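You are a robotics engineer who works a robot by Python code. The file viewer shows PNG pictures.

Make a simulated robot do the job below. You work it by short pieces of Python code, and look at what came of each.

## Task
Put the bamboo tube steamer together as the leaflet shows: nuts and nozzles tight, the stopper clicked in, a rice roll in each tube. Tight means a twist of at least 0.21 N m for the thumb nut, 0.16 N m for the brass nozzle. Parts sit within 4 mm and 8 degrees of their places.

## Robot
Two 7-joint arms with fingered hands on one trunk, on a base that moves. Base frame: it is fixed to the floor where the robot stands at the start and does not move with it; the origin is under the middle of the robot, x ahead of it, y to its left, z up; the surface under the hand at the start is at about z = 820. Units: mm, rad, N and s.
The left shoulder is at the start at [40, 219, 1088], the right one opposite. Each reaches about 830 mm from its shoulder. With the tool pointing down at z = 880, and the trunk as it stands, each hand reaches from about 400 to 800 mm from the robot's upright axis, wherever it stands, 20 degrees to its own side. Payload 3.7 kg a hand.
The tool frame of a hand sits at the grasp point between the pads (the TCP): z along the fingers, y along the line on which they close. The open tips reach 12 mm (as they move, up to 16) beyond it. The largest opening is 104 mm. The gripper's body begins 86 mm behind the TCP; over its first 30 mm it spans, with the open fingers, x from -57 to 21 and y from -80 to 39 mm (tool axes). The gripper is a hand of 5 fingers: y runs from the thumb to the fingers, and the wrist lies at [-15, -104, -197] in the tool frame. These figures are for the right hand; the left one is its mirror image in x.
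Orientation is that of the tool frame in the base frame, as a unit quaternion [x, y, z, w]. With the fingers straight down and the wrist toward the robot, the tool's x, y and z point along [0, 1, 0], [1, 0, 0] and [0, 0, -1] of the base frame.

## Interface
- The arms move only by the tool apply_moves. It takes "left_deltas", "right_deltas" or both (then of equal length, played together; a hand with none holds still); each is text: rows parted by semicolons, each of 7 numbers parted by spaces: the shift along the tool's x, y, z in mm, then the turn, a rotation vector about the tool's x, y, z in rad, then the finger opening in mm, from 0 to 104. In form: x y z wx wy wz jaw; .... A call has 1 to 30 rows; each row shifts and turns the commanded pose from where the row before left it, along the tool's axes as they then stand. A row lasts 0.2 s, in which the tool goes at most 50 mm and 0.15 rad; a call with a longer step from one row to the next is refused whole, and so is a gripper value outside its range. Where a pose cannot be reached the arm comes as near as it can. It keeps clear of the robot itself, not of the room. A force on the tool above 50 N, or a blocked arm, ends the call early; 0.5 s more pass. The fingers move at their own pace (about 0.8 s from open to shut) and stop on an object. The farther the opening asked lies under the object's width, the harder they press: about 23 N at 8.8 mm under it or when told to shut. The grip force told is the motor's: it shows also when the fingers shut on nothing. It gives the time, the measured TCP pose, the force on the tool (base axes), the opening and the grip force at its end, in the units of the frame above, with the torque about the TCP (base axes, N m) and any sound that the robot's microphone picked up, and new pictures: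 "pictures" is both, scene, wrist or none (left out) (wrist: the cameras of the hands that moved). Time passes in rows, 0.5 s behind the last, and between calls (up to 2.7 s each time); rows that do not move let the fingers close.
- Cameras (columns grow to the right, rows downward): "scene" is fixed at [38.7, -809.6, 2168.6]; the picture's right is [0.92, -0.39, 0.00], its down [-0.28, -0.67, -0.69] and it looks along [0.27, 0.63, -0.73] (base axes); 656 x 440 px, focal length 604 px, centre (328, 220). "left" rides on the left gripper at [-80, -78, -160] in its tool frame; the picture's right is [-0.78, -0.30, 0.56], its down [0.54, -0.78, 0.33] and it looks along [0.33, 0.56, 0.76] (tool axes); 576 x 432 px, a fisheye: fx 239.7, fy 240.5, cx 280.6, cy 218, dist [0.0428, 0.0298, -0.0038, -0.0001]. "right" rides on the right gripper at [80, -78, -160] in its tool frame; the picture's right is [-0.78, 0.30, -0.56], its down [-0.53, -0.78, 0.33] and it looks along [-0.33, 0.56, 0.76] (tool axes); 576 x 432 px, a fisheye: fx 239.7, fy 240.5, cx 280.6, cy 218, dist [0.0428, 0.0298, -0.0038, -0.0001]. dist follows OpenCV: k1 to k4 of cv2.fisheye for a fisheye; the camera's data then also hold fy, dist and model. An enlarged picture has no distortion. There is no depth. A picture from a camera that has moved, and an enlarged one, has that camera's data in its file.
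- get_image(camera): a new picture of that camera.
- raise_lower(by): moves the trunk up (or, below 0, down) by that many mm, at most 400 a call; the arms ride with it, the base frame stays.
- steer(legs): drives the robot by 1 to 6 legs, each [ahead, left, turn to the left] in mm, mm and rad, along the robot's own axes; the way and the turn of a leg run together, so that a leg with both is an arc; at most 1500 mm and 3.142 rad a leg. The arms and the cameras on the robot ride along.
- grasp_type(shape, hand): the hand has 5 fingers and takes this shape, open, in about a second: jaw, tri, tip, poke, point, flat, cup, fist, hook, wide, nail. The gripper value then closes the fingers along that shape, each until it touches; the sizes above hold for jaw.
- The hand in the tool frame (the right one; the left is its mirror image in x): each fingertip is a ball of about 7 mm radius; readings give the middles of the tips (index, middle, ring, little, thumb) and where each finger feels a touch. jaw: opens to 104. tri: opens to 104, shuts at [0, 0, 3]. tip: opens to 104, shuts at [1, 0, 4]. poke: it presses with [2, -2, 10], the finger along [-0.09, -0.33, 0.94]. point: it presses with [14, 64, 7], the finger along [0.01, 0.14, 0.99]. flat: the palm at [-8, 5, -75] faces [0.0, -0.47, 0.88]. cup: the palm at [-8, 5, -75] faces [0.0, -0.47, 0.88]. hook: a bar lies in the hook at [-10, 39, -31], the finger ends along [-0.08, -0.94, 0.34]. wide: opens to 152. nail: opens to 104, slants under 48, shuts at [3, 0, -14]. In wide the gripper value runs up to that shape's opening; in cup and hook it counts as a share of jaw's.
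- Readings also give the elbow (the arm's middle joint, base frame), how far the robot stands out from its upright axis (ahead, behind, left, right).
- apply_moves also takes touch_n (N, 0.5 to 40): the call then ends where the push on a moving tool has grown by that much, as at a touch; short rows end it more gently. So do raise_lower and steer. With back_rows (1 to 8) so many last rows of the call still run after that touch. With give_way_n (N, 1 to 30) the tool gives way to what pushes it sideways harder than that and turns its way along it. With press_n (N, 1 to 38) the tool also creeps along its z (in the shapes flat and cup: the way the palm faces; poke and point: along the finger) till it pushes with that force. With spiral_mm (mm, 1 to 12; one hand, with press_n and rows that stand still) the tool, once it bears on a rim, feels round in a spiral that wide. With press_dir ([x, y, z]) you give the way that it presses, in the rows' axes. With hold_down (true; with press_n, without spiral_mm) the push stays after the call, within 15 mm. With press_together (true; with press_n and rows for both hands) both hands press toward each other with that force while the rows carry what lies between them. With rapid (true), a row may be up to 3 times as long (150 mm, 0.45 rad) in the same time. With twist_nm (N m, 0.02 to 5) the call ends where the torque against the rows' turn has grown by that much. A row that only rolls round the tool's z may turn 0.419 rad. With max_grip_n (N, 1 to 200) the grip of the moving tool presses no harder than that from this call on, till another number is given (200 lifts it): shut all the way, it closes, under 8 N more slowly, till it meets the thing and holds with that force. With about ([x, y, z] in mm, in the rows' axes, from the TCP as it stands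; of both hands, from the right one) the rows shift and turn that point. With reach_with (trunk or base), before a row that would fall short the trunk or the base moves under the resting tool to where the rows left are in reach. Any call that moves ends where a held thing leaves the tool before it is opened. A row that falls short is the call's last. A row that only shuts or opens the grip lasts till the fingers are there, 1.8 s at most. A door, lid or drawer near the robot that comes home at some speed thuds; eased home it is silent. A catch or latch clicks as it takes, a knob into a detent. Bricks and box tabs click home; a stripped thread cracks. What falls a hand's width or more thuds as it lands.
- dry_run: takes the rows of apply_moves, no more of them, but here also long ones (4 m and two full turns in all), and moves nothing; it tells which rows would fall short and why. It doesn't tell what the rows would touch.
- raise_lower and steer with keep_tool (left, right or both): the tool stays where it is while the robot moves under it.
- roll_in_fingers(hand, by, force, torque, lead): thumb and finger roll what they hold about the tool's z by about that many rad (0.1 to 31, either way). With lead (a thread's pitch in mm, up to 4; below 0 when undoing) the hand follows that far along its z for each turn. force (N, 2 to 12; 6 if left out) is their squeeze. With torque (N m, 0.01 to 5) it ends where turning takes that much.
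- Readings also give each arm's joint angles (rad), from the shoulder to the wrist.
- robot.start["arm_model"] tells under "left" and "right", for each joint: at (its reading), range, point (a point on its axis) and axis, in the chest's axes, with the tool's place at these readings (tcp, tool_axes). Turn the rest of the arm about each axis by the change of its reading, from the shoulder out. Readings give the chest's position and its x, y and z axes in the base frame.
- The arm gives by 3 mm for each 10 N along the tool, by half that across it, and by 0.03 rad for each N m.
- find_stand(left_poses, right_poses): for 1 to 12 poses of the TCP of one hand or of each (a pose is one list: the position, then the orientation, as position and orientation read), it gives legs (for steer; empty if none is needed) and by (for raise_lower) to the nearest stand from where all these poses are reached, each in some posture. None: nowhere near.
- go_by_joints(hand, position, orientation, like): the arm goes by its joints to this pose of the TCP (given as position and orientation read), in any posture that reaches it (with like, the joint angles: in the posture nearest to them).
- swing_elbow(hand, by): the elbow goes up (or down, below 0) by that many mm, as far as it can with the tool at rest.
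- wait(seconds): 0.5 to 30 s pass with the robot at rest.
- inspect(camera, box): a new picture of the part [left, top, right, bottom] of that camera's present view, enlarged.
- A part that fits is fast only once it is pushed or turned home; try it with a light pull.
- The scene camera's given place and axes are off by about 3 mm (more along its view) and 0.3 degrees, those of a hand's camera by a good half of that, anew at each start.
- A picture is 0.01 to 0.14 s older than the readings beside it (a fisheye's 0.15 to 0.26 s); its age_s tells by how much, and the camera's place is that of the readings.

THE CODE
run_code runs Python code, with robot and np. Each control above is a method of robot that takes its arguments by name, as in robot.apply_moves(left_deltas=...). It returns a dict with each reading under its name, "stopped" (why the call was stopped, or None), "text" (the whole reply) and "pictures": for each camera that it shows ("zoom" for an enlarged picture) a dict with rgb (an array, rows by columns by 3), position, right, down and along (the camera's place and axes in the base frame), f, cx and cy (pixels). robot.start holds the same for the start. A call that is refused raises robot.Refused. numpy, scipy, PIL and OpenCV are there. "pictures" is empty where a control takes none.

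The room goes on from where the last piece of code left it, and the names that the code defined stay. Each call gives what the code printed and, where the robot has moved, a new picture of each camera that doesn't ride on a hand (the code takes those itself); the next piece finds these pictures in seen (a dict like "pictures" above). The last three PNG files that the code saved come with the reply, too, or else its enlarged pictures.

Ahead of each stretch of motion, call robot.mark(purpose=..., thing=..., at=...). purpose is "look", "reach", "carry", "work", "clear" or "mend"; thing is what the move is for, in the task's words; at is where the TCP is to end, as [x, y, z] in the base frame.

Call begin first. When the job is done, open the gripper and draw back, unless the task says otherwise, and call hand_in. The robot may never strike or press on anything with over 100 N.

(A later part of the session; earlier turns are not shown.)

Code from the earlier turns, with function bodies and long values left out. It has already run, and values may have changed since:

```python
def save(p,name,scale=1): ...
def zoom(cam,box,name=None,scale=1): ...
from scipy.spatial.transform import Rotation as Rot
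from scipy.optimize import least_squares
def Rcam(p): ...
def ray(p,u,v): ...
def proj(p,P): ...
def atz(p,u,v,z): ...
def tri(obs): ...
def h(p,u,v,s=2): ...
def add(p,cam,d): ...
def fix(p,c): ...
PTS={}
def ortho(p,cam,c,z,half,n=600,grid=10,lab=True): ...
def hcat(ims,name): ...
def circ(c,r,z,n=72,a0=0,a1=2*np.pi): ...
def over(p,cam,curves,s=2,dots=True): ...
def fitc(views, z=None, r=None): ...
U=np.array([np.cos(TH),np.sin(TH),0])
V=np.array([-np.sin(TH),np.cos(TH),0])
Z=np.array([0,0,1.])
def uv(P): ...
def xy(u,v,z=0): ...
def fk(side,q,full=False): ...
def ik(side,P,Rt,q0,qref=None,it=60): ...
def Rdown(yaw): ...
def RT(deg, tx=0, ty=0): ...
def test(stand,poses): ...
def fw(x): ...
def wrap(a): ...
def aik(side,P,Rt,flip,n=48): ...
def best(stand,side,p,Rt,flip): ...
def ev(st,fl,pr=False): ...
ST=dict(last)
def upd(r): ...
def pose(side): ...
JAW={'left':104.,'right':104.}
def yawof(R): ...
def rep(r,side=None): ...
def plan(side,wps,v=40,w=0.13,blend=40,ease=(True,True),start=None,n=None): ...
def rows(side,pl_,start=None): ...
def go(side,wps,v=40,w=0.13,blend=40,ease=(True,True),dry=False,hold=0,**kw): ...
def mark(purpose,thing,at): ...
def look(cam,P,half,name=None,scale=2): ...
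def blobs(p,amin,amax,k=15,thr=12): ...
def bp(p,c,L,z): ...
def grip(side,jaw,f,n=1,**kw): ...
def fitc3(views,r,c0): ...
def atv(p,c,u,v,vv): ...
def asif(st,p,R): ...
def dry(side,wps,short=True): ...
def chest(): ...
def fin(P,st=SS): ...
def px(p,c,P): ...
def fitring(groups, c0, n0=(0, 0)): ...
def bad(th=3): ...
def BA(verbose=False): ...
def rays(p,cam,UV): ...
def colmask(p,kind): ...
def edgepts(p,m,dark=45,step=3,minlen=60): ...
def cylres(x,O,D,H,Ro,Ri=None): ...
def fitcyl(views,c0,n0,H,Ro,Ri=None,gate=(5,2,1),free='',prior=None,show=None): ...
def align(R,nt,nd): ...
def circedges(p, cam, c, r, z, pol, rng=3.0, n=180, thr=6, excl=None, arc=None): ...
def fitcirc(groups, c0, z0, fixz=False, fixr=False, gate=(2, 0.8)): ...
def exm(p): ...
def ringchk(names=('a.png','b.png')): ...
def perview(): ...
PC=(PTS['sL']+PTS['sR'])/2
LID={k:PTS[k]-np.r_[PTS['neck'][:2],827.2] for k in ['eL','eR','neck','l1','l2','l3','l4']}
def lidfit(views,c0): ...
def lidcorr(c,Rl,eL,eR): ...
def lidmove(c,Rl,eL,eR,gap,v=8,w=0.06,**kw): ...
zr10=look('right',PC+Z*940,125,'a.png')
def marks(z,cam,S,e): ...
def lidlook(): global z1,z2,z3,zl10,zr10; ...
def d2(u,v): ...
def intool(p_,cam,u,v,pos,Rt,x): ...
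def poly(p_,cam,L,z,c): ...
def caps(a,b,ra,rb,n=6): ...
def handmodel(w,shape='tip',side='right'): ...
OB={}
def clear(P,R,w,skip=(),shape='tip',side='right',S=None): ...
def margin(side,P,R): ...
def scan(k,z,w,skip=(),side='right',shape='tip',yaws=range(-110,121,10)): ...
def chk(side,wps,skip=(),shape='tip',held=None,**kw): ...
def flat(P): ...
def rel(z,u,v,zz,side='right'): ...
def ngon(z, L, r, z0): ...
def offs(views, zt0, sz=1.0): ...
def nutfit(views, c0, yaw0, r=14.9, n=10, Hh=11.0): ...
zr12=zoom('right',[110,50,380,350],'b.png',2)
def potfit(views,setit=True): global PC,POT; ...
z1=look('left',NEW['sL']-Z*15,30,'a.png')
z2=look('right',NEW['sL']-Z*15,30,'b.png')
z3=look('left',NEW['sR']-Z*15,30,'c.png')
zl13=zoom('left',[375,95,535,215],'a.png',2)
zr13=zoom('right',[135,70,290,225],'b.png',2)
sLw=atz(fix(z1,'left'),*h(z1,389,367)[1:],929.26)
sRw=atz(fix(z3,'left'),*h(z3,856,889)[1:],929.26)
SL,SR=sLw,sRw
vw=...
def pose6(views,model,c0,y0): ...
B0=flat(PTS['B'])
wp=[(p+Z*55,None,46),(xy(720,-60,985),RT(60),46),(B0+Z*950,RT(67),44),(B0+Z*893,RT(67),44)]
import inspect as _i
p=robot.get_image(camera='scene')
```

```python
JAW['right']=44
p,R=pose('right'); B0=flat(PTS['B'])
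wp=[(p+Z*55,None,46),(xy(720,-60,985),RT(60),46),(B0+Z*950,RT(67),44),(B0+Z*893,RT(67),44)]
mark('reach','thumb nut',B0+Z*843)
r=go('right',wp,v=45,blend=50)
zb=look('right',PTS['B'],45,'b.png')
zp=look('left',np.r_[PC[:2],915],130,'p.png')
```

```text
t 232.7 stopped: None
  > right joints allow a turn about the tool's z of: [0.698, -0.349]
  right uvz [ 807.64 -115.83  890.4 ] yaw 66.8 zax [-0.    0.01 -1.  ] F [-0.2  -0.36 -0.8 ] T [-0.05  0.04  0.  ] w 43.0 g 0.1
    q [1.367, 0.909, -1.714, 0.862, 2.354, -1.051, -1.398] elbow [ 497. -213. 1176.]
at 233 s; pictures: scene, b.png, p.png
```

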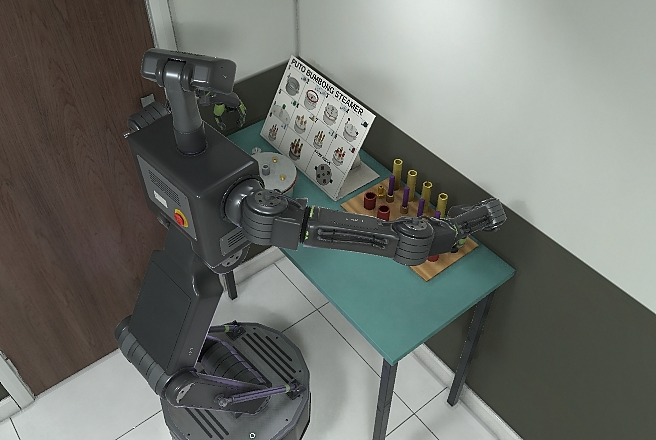

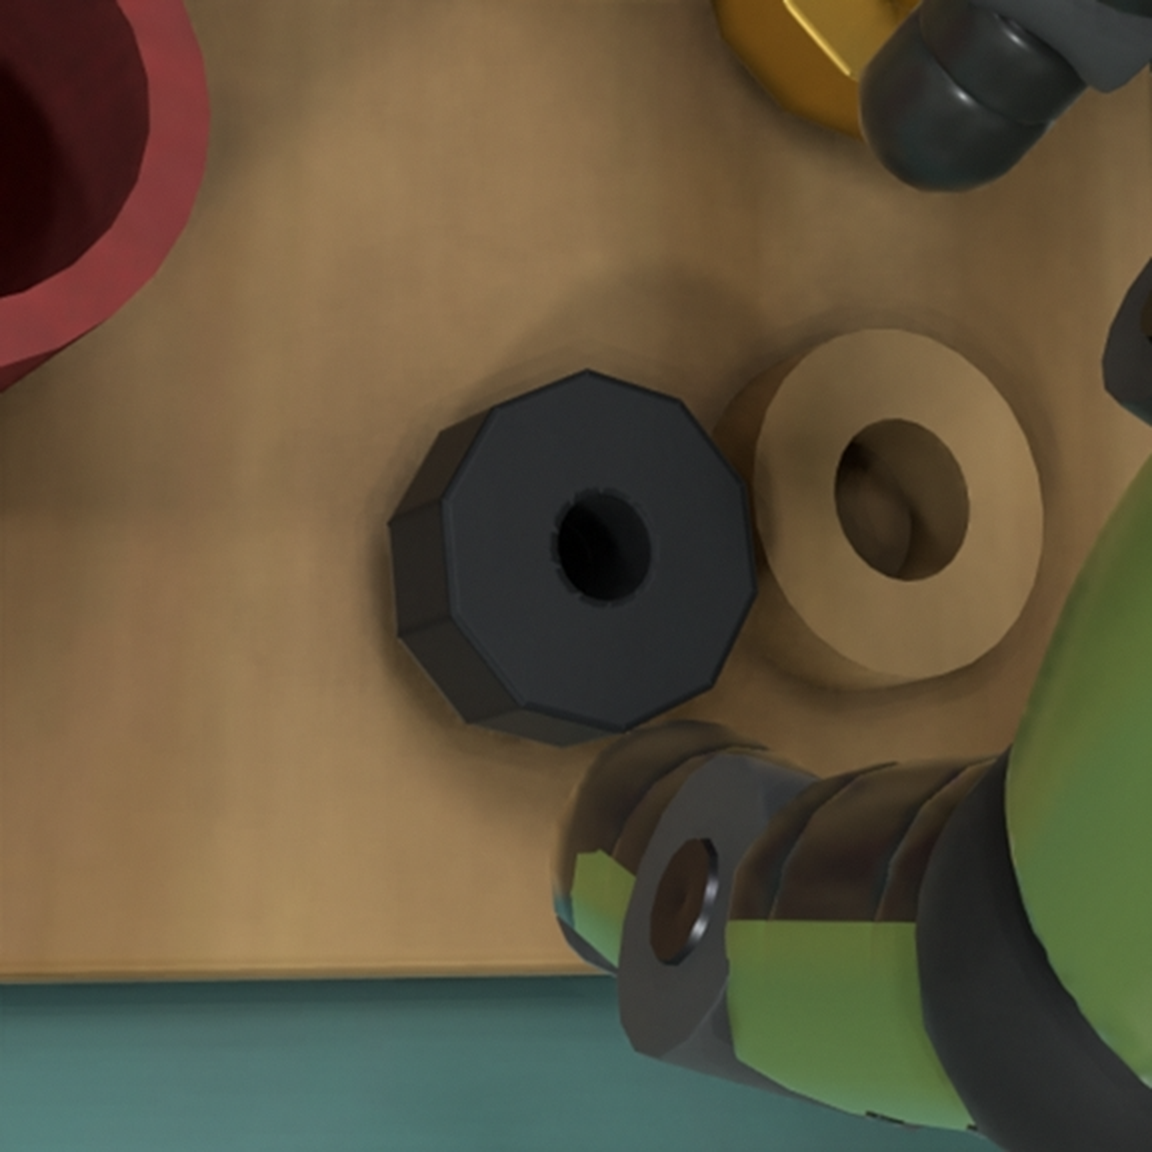

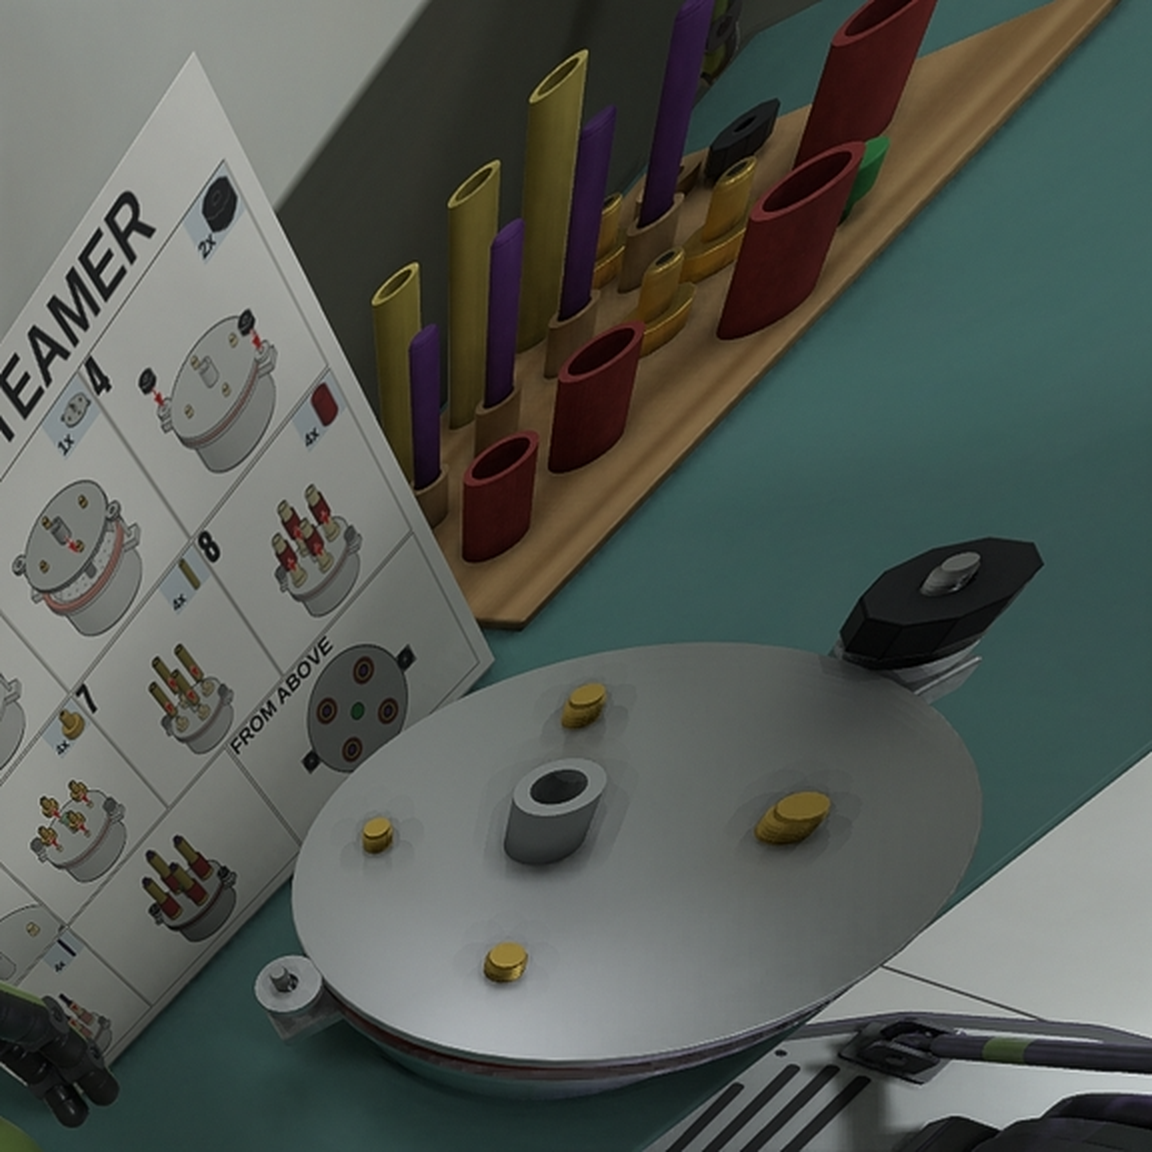

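```python
L=[(590,371),(683,401),(747,484),(756,591),(713,687),(624,729),(521,708),(454,614),(444,503),(494,408)]
c,s=ngon(zb,L,14.8,845.5); print(uv(c),s)
W=bp(zb,'right',[h(zb,u,v)[1:] for u,v in L],845.5) if False else np.array([atz(fix(zb,'right'),*h(zb,u,v)[1:],845.5) for u,v in L])
cB=W.mean(0); print(uv(cB)); d=W-cB; print(np.linalg.norm(d,axis=1).round(1),np.degrees(np.arctan2(d@V,d@U)).round(1))
p,R=pose('right'); print('tool',R.T@(cB-p)); print(ST['right_fingertips'])
for y in (65,67,69,72,75,77.5): print(y,clear(np.r_[cB[:2],843],RT(y),40,('B',)),margin('right',np.r_[cB[:2],843],RT(y)))
```

```text
[ 812.67 -116.94  846.63] 0.14906318811897
[ 813.27 -116.76  845.5 ]
[14.8 15.  15.1 14.7 14.9 14.6 15.1 14.8 14.8 14.9] [  96.5   60.8   25.3  -10.3  -46.6  -82.5 -119.  -155.1  170.3  134.4]
tool [-5.82  1.2  44.87]
[[0.1, 29.1, 4.6], [-9.2, -3.7, -47.3], [-25.3, -7.5, -55.3], [-35.6, -7.5, -62.4], [0.2, -29.9, 3.2]]
65 (np.float64(6.767006451511015), 'ring') 0.2628100403338335
67 (np.float64(7.677686208979451), 'ring') 0.23465949622552754
69 (np.float64(8.581438899444755), 'ring') 0.20449225537440738
72 (np.float64(9.923055688230018), 'ring') 0.15424171082310692
75 (np.float64(11.24654380070388), 'ring') 0.09488466801827224
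77.5 (np.float64(12.334601515840358), 'ring') 0.03245751868052011
at 233 s; pictures: none, as the robot has not moved
```

```python
cB=xy(812.8,-116.8,0)
r=go('right',[(cB+Z*868,RT(70),41),(cB+Z*843.5,RT(70),40)],v=14,blend=12,hold=1)
zb=look('right',cB+Z*845,45,'b.png'); print(ST['right_fingertips'])
```

```text
t 234.0 stopped: None
  > right joints allow a turn about the tool's z of: [0.698, -0.175]
  right uvz [ 812.1  -116.96  843.1 ] yaw 70.0 zax [ 0. -0. -1.] F [-0.27 -0.24 -0.5 ] T [ 0.01  0.02 -0.01] w 39.3 g 0.0
    q [1.246, 0.777, -1.648, 0.616, 2.386, -1.114, -1.578] elbow [ 520. -181. 1149.]
[[0.9, 27.8, 3.8], [-9.2, -3.7, -47.3], [-25.3, -7.5, -55.3], [-35.6, -7.5, -62.4], [-1.2, -28.4, 3.3]]
at 234 s; pictures: scene, b.png
```

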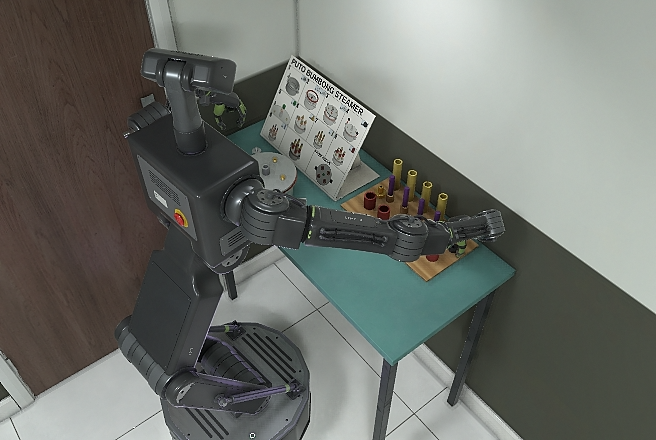

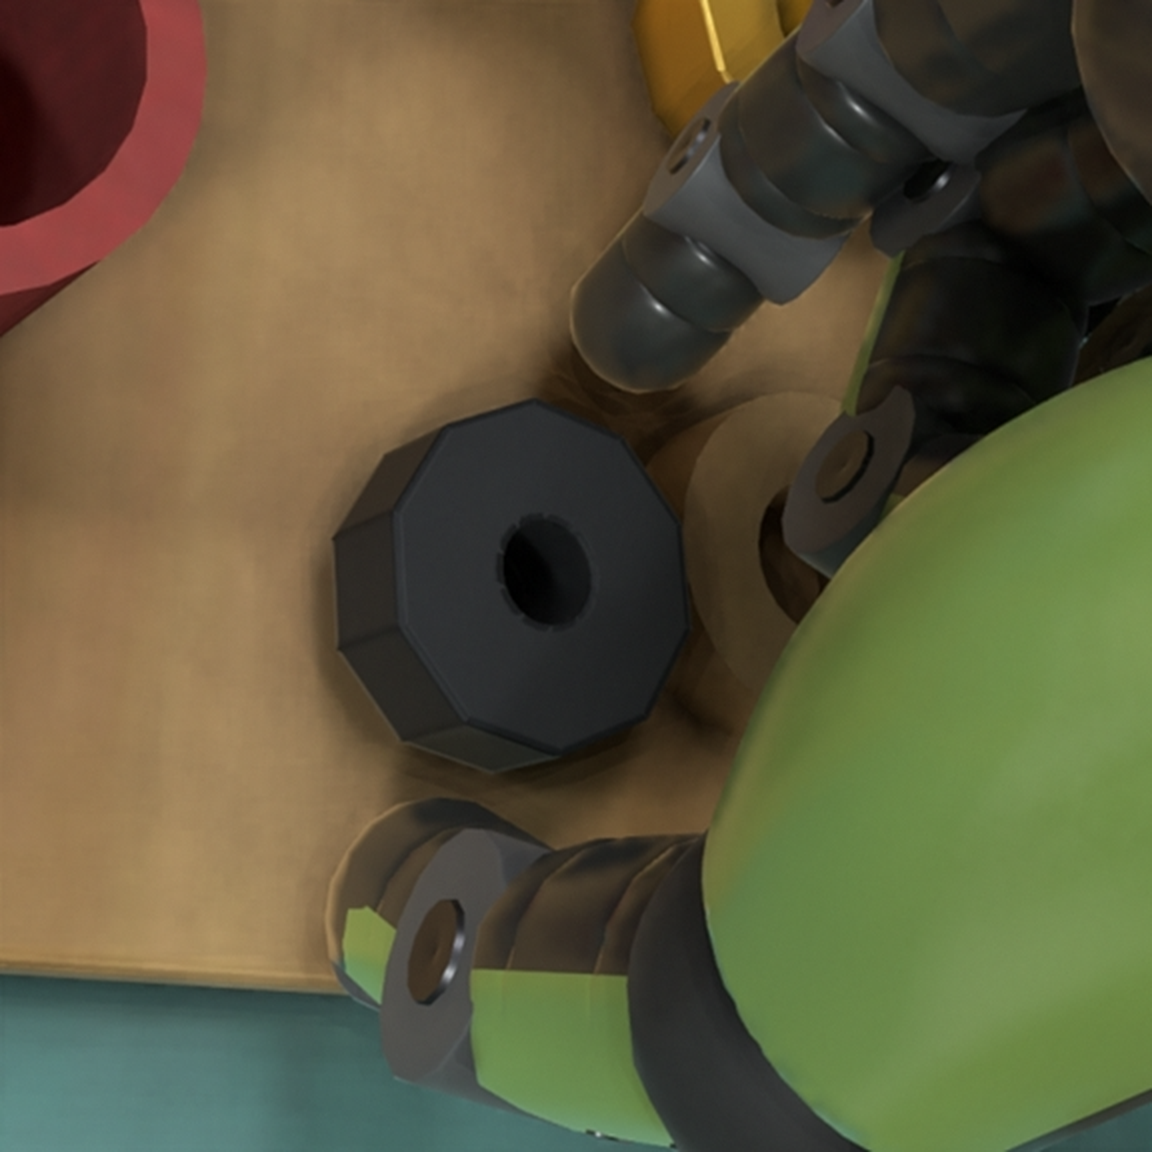

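```python
L=[(535,400),(620,437),(681,528),(691,630),(647,719),(558,755),(465,720),(403,625),(396,512),(444,430)]
c,s=ngon(zb,L,14.8,845.5); print(uv(c),s)
p,R=pose('right'); print('tool',R.T@(c-p))
W=np.array([atz(fix(zb,'right'),*h(zb,u,v)[1:],845.5) for u,v in L]); c2=W.mean(0); print(uv(c2),R.T@(c2-p))
tp=np.array(ST['right_fingertips']); 
im=over(zb,'right',[[p+R@tp[0]],[p+R@tp[4]],[p]]); im.save('b.png')
```

```text
[ 811.7  -118.23  841.49] 0.05020873552577932
tool [-0.06 -1.32  1.62]
[ 809.14 -119.42  845.5 ] [ 1.94 -3.33 -2.39]
at 234 s; pictures: b.png
```

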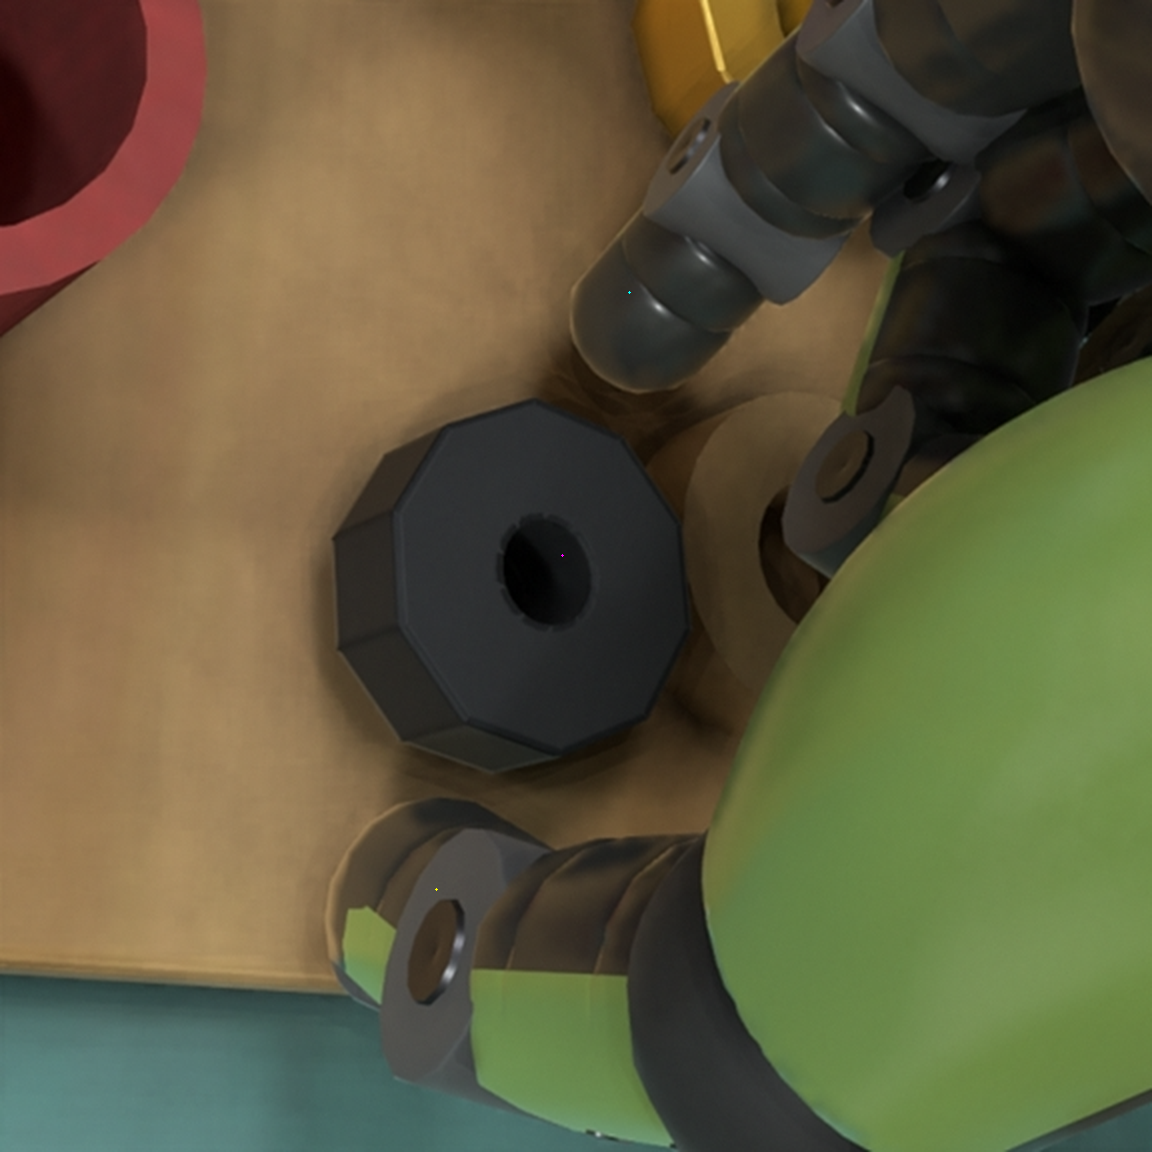

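```python
r=robot.get_image(camera='right'); print(r['text'][:600]); g=r['pictures']['right']; print({k:v for k,v in g.items() if k!='rgb'})
zb2=look('right',cB+Z*845,45,'b.png'); print({k:v for k,v in zb2.items() if k!='rgb'}); print({k:v for k,v in zb.items() if k!='rgb'})
print(np.abs(zb2['rgb'].astype(int)-zb['rgb']).mean())
zl=look('left',cB+Z*845,40,'l.png')
```

```text
taken
{'position': array([ 729.5,   31.2, 1004.3]), 'right': array([0.8 , 0.23, 0.56]), 'down': array([ 0.47, -0.82, -0.33]), 'along': array([ 0.38,  0.52, -0.76]), 'f': 239.7, 'cx': 280.6, 'cy': 218.0, 'fy': 240.5, 'dist': array([ 0.04,  0.03, -0.  , -0.  ]), 'model': 'fisheye', 'age_s': 0.193}
{'position': array([ 729.5,   31.2, 1004.3]), 'right': array([0.8 , 0.23, 0.56]), 'down': array([ 0.47, -0.82, -0.33]), 'along': array([ 0.38,  0.52, -0.76]), 'f': 1155.7, 'cx': 317.4, 'cy': 83.0, 'age_s': 0.193, 'cam': 'right'}
{'position': array([ 729.5,   31.2, 1004.3]), 'right': array([0.8 , 0.23, 0.56]), 'down': array([ 0.47, -0.82, -0.33]), 'along': array([ 0.38,  0.52, -0.76]), 'f': 1155.7, 'cx': 317.4, 'cy': 83.0, 'age_s': 0.193, 'cam': 'right'}
1.0553345228909465
Traceback (most recent call last):
  File "code99", line 4, in <module>
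    zl=look('left',cB+Z*845,40,'l.png')
  File "code16", line 62, in look
    z=zoom(cam,box,name,scale); z['cam']=cam; return z
  File "code2", line 3, in zoom
    r=robot.inspect(camera=cam,box=box); z=r['pictures']['zoom']
Refused: -22 is not a number from 0 to 432
at 234 s; pictures: b.png
```

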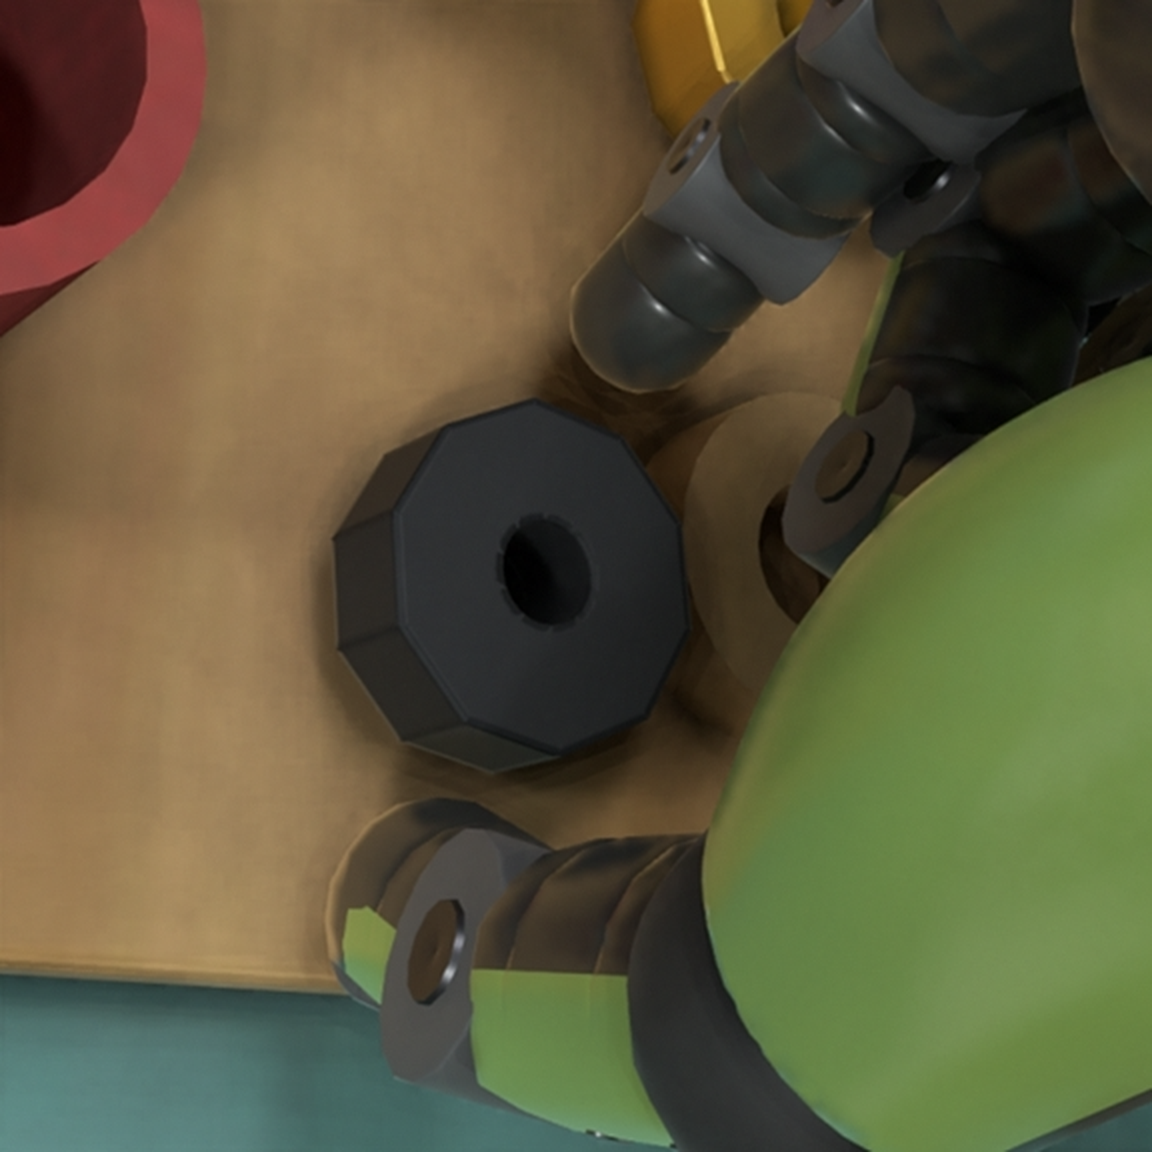

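```python
r=robot.apply_moves(right_deltas='0.8 -1.6 1.2 0 0 0 35; 0 0 0 0 0 0 18; 0 0 0 0 0 0 18',max_grip_n=10); JAW['right']=18; rep(r,'right'); print(ST['right_fingertips'])
zb=look('right',cB+Z*845,45,'b.png')
```

```text
t 235.5 stopped: None
  > right joints allow a turn about the tool's z of: [0.698, -0.175]
  right uvz [ 813.66 -117.7   842.6 ] yaw 70.0 zax [ 0. -0. -1.] F [-0.99  0.17  0.6 ] T [-0.01  0.02 -0.02] w 27.1 g 10.3
    q [1.243, 0.777, -1.646, 0.613, 2.386, -1.114, -1.583] elbow [ 518. -180. 1145.]
     right_mean force [0.18, 0.32, 0.13]
     right_touch [[0.4, 14.2, 3.6], None, None, None, [0.4, -14.7, 2.8]]
[[1.1, 18.8, 4.3], [-9.0, -4.1, -52.7], [-25.0, -7.3, -61.5], [-36.6, -8.1, -66.7], [0.3, -20.2, 2.7]]
at 235 s; pictures: scene, b.png
```

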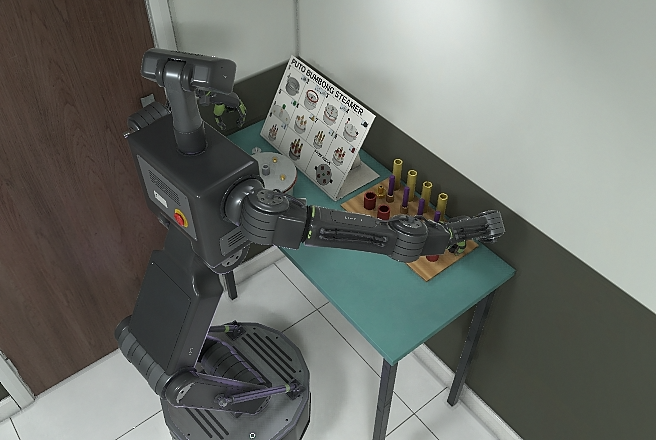

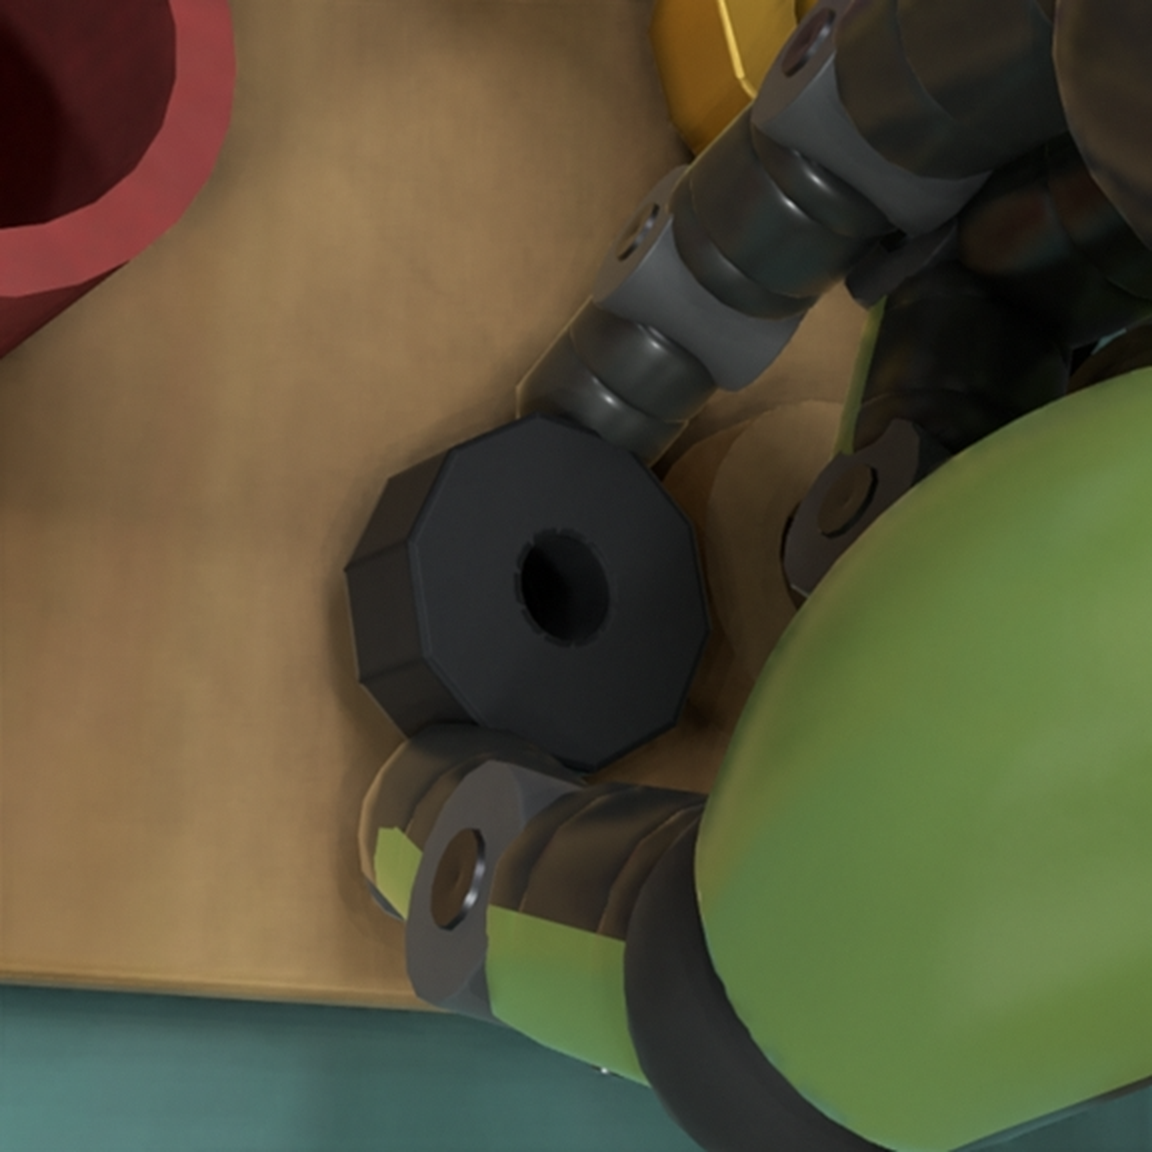

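```python
OB.pop('B',None)
for y in (20,30,40,45,50,55,60,65,70,75): print(y,[round(margin('right',np.r_[SL[:2],z],RT(y)),2) for z in (927,960,990)],[round(margin('left',np.r_[SL[:2],927],RT(-y+30)),2)],-y+30)
p,R=pose('right'); pl,Rl=pose('left')
def gap(P,R,w,P2,R2,w2,sh='tip',sh2='tri'):
    A=handmodel(w,sh,'right');B=handmodel(w2,sh2,'left'); XA=A[:,:3]@R.T+P; XB=B[:,:3]@R2.T+P2
    return (np.linalg.norm(XA[:,None]-XB[None],axis=2)-A[:,3][:,None]-B[:,3][None]).min()
for y in (45,50,55,60,65): print(y,[round(gap(np.r_[SL[:2],z],RT(y),28,pl,Rl,38),1) for z in (927,960,990)])
wp=[(p+Z*75,RT(66)),(xy(720,-40,985),RT(58)),(xy(560,300,1000),RT(55)),(np.r_[SL[:2],0]+xy(0,-45,985),RT(60)),(np.r_[SL[:2],960],RT(60))]
chk('right',wp,held=(28,16,14.8),blend=50); go('right',wp,v=45,blend=50,dry=True)
```

```text
20 [np.float64(-0.03), np.float64(-0.03), np.float64(-0.04)] [np.float64(0.12)] 10
30 [np.float64(0.03), np.float64(0.02), np.float64(0.02)] [np.float64(0.15)] 0
40 [np.float64(0.08), np.float64(0.08), np.float64(0.07)] [np.float64(0.19)] -10
45 [np.float64(0.1), np.float64(0.1), np.float64(0.1)] [np.float64(0.21)] -15
50 [np.float64(0.12), np.float64(0.12), np.float64(0.12)] [np.float64(0.24)] -20
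55 [np.float64(0.14), np.float64(0.14), np.float64(0.14)] [np.float64(0.26)] -25
60 [np.float64(0.15), np.float64(0.15), np.float64(0.15)] [np.float64(0.29)] -30
65 [np.float64(0.17), np.float64(0.17), np.float64(0.17)] [np.float64(0.33)] -35
70 [np.float64(0.18), np.float64(0.18), np.float64(0.18)] [np.float64(0.36)] -40
75 [np.float64(0.18), np.float64(0.18), np.float64(0.19)] [np.float64(0.39)] -45
45 [np.float64(12.7), np.float64(-2.4), np.float64(0.7)]
50 [np.float64(20.5), np.float64(7.4), np.float64(10.0)]
55 [np.float64(28.8), np.float64(17.3), np.float64(19.6)]
60 [np.float64(33.7), np.float64(27.1), np.float64(29.2)]
65 [np.float64(32.6), np.float64(28.2), np.float64(28.4)]
clearance (np.float64(4.145067435200744), 'ring', array([ 814., -118.,  847.]))
20 rows; every row is in reach
right fingertips at the last pose, as now bent (base frame): [[407.0, 662.0, 957.0], [411.0, 637.0, 1014.0], [426.0, 631.0, 1022.0], [436.0, 627.0, 1028.0], [398.0, 624.0, 958.0]]
at 235 s; pictures: scene
```

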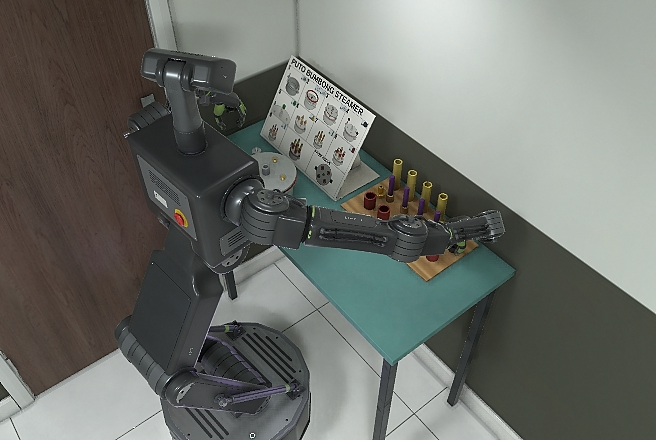

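```python
wp=[(p+Z*75,RT(67)),(xy(720,-40,985),RT(60)),(xy(560,300,1000),RT(58)),(np.r_[SL[:2],0]+xy(0,-45,985),RT(65)),(np.r_[SL[:2],956],RT(66))]
mark('carry','thumb nut',np.r_[SL[:2],927])
r=go('right',wp,v=[25,45,45,40,16],blend=50,hold=1)
zr=look('right',SL+Z*8,45,'r.png'); zl=look('left',SL+Z*12,45,'l.png')
```

```text
t 241.5 stopped: None
  > right joints allow a turn about the tool's z of: [0.698, -1.047]
  right uvz [558.71 514.19 956.6 ] yaw 65.9 zax [ 0.  0. -1.] F [ 0.84 -0.34 -0.1 ] T [-0.   -0.01 -0.02] w 27.0 g 10.1
    q [1.389, -0.204, -1.609, 1.431, 0.981, -1.021, 0.723] elbow [ 562.  114. 1166.]
     right_touch [[0.4, 14.5, 2.4], None, None, None, [0.5, -13.2, 2.5]]
at 242 s; pictures: scene, r.png, l.png
```

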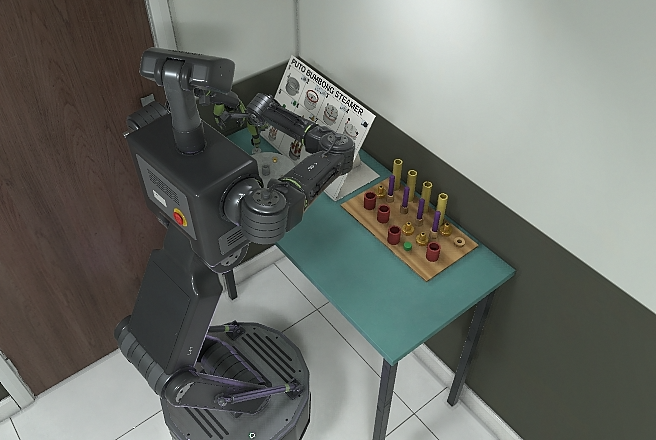

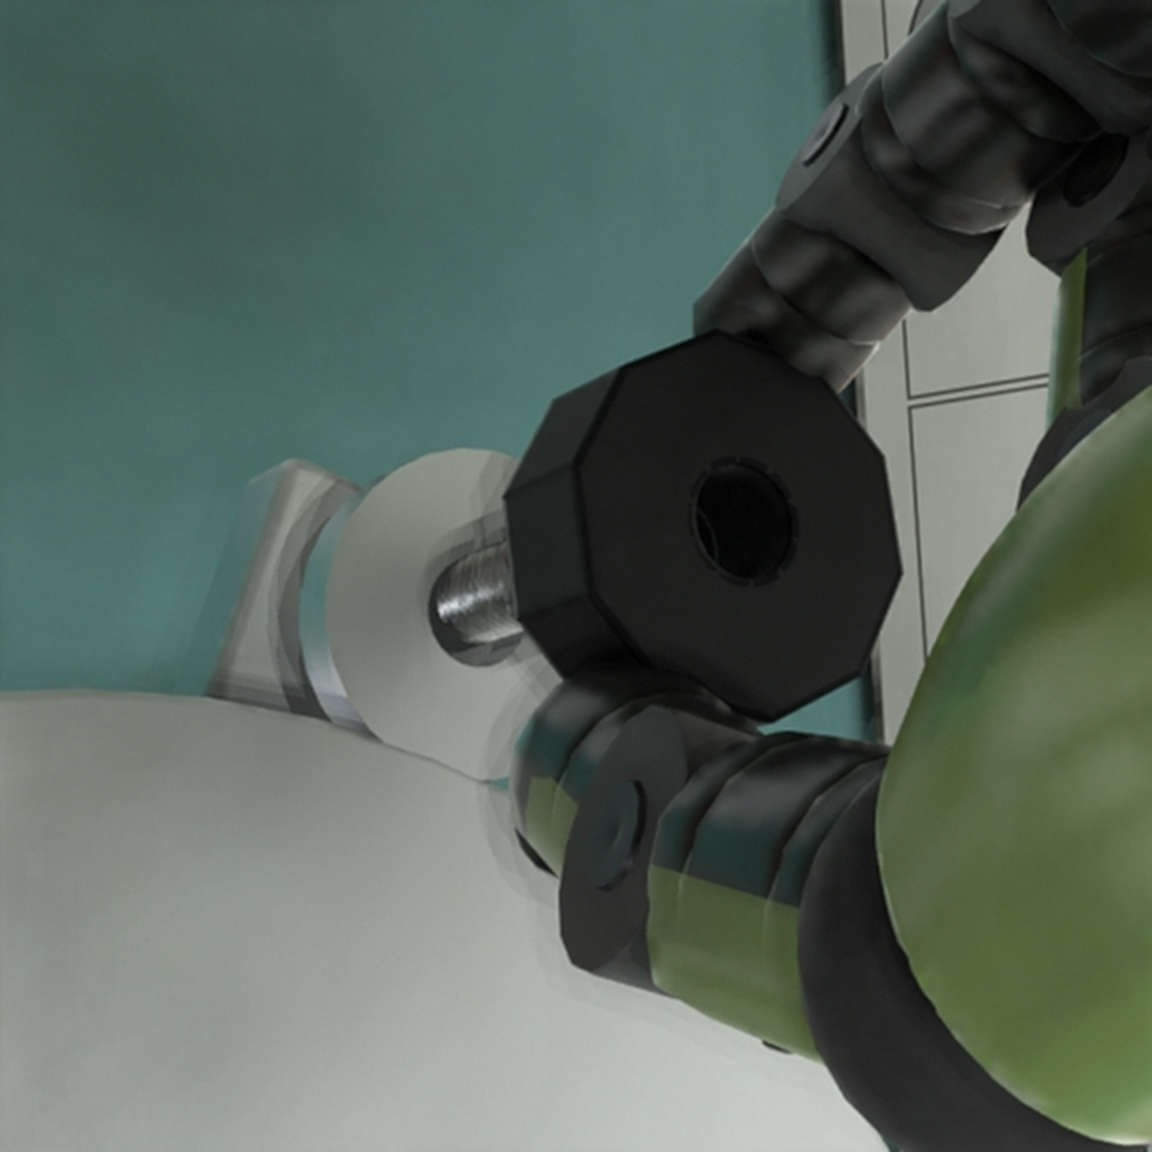

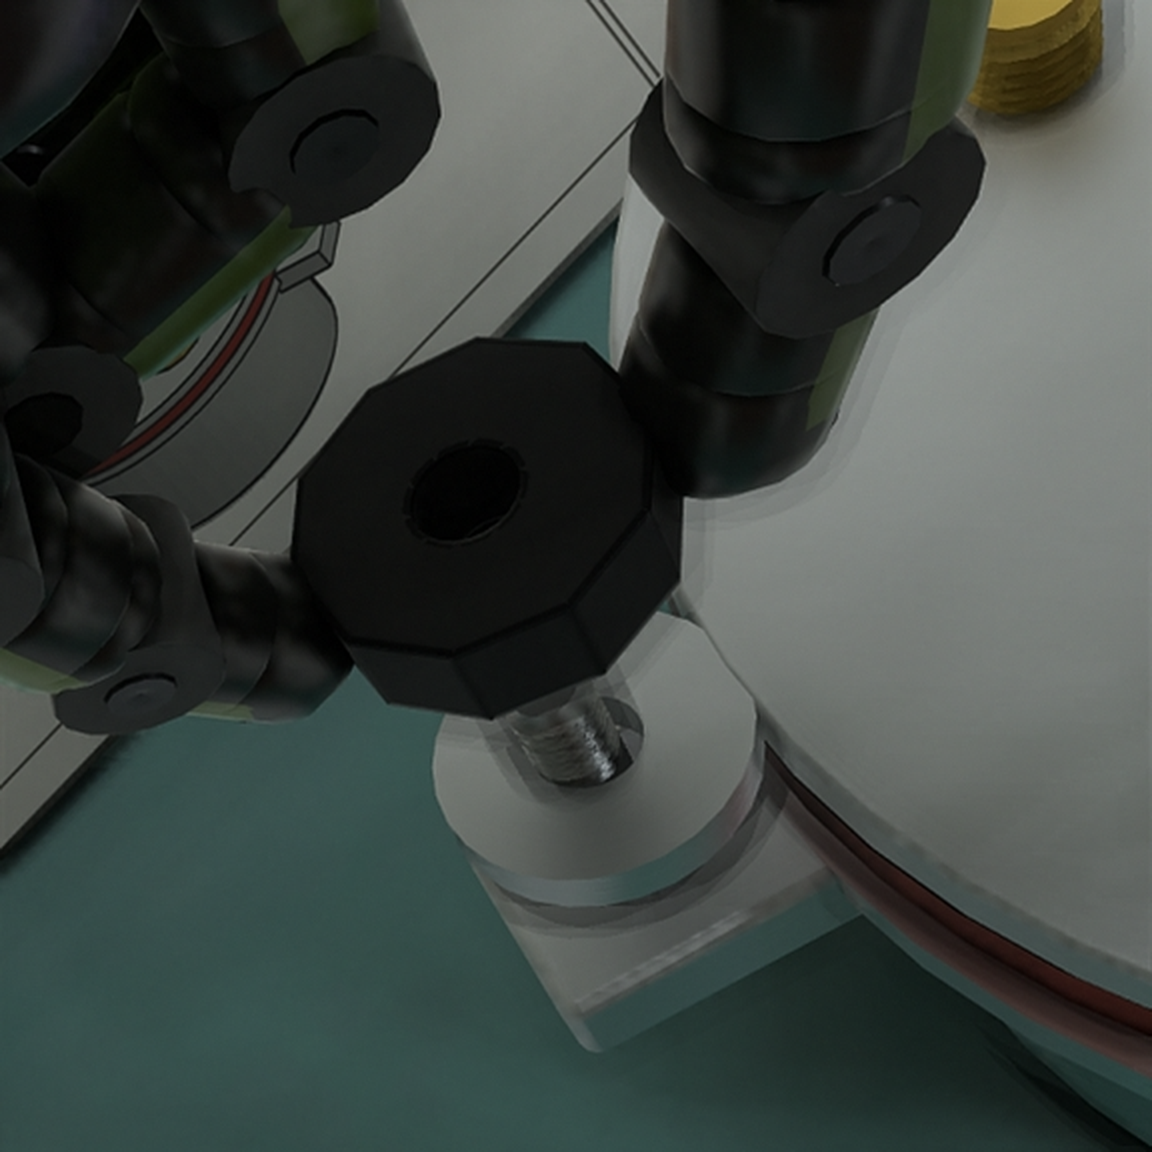

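```python
p,R=pose('right')
def autonut(views,ztop,r=14.9,n=10,Hh=11.0):
    # views: (pic, centre px, [(top px, bottom px or None)])
    out=[];a0=None;c0=None
    for z_,c,L in views:
        q=fix(z_,z_['cam']); C=atz(q,*h(z_,*c)[1:],ztop); c0=C if c0 is None else c0; o=[(None,0)+tuple(c)]
        for t,b in L:
            d=atz(q,*h(z_,*t)[1:],ztop)-C; a=np.arctan2(d[1],d[0]); a0=a if a0 is None else a0
            i=int(np.round((a-a0)/(2*np.pi/n)))%n; o.append((i,0)+tuple(t))
            if b: o.append((i,1)+tuple(b))
        out.append((z_,o))
    return out,c0,a0
Vw,c0,a0=autonut([(zr,(745,521),[((717,330),None),((887,457),None),((902,573),None),((860,675),None),((768,722),None),((592,588),(518,617)),((579,467),(505,496)),((624,368),(556,399))]),
 (zl,(466,493),[((478,339),None),((585,343),None),((648,507),(681,583)),((570,600),(606,673)),((455,650),(493,718)),((350,640),(388,703)),((299,483),None),((372,388),None)])],958)
for vv in ([Vw[0]],[Vw[1]],Vw): c,n=nutfit(vv,c0,a0); print('   tool',R.T@(c-p),R.T@n)
print('stud top (earlier left view)',uv(atz(fix(zp,'left'),*h(zp,279,973)[1:],929.3)))
print('stud at ear',uv(atz(fix(zl,'left'),*h(zl,583,750)[1:],916.3)),uv(atz(fix(zr,'right'),*h(zr,478,598)[1:],916.3)))
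hcat([over(zr,'right',[circ(SL,3.9,z) for z in (916.3,929.3)]).crop((300,300,900,900)),over(zl,'left',[circ(SL,3.9,z) for z in (916.3,929.3)]).crop((300,400,900,1000))],'o.png')
```

```text
top [560.68 512.68 958.98] n [-0.01 -0.01  1.  ] H 11.008198637090414 rms 0.0998814458443508
   tool [-2.41 -0.57 -2.38] [ 0. -0. -1.]
top [560.2  513.55 960.06] n [ 0.02 -0.01  1.  ] H 10.968422866689178 rms 0.09978432965446661
   tool [-1.62  0.04 -3.46] [-0.02 -0.   -1.  ]
top [561.4  512.97 958.11] n [ 0.   -0.01  1.  ] H 11.216356163407928 rms 0.14133275620948016
   tool [-2.96 -0.01 -1.52] [-0.01 -0.01 -1.  ]
stud top (earlier left view) [558.93 515.92 929.3 ]
stud at ear [560.54 515.13 916.3 ] [560.24 514.42 916.3 ]
at 242 s; pictures: o.png
```

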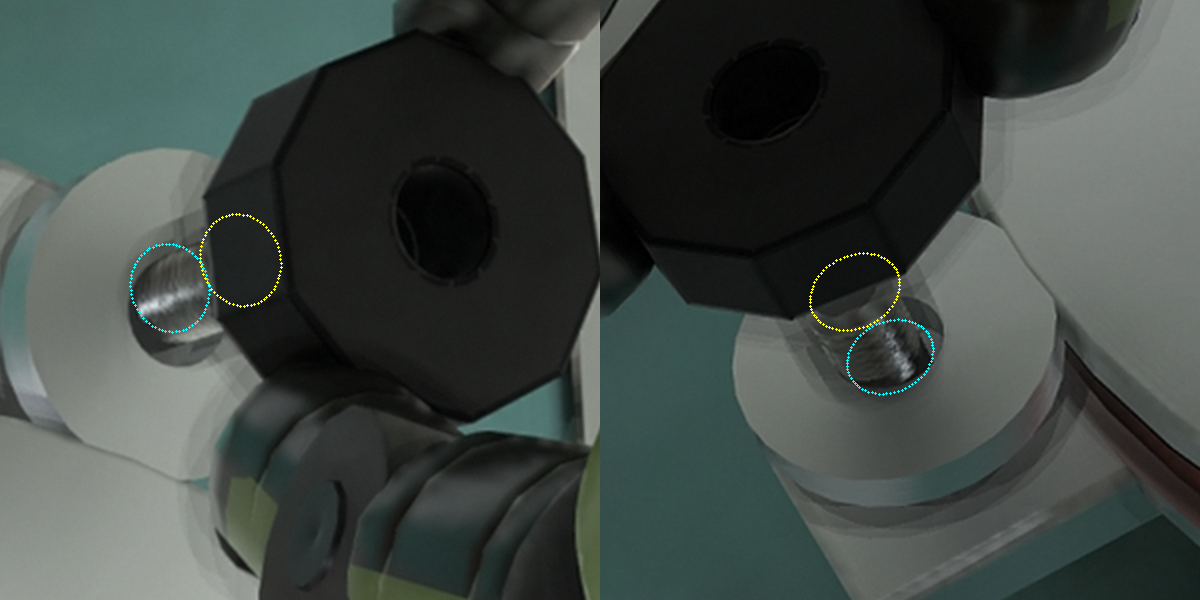

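```python
p,R=pose('right'); q=flat(p)+xy(-0.9,2.0,0)
r=go('right',[(q+Z*949,),(q+Z*933,)],v=[4,3],blend=2,ease=(False,False),touch_n=2.5)
zr=look('right',SL+Z*0,45,'r.png'); zl=look('left',SL+Z*0,45,'l.png')
```

```text
t 243.5 stopped: None
  > right joints allow a turn about the tool's z of: [0.698, -1.047]
  right uvz [558.96 514.75 933.3 ] yaw 65.9 zax [ 0.  0. -1.] F [ 1.33  0.67 -0.3 ] T [-0.01  0.01  0.03] w 25.7 g 9.5
    q [1.333, -0.213, -1.623, 1.403, 0.932, -1.005, 0.712] elbow [ 556.  117. 1148.]
     right_touch [[1.1, 14.1, 3.7], None, None, None, [-0.9, -13.4, 2.9]]
at 244 s; pictures: scene, r.png, l.png
```

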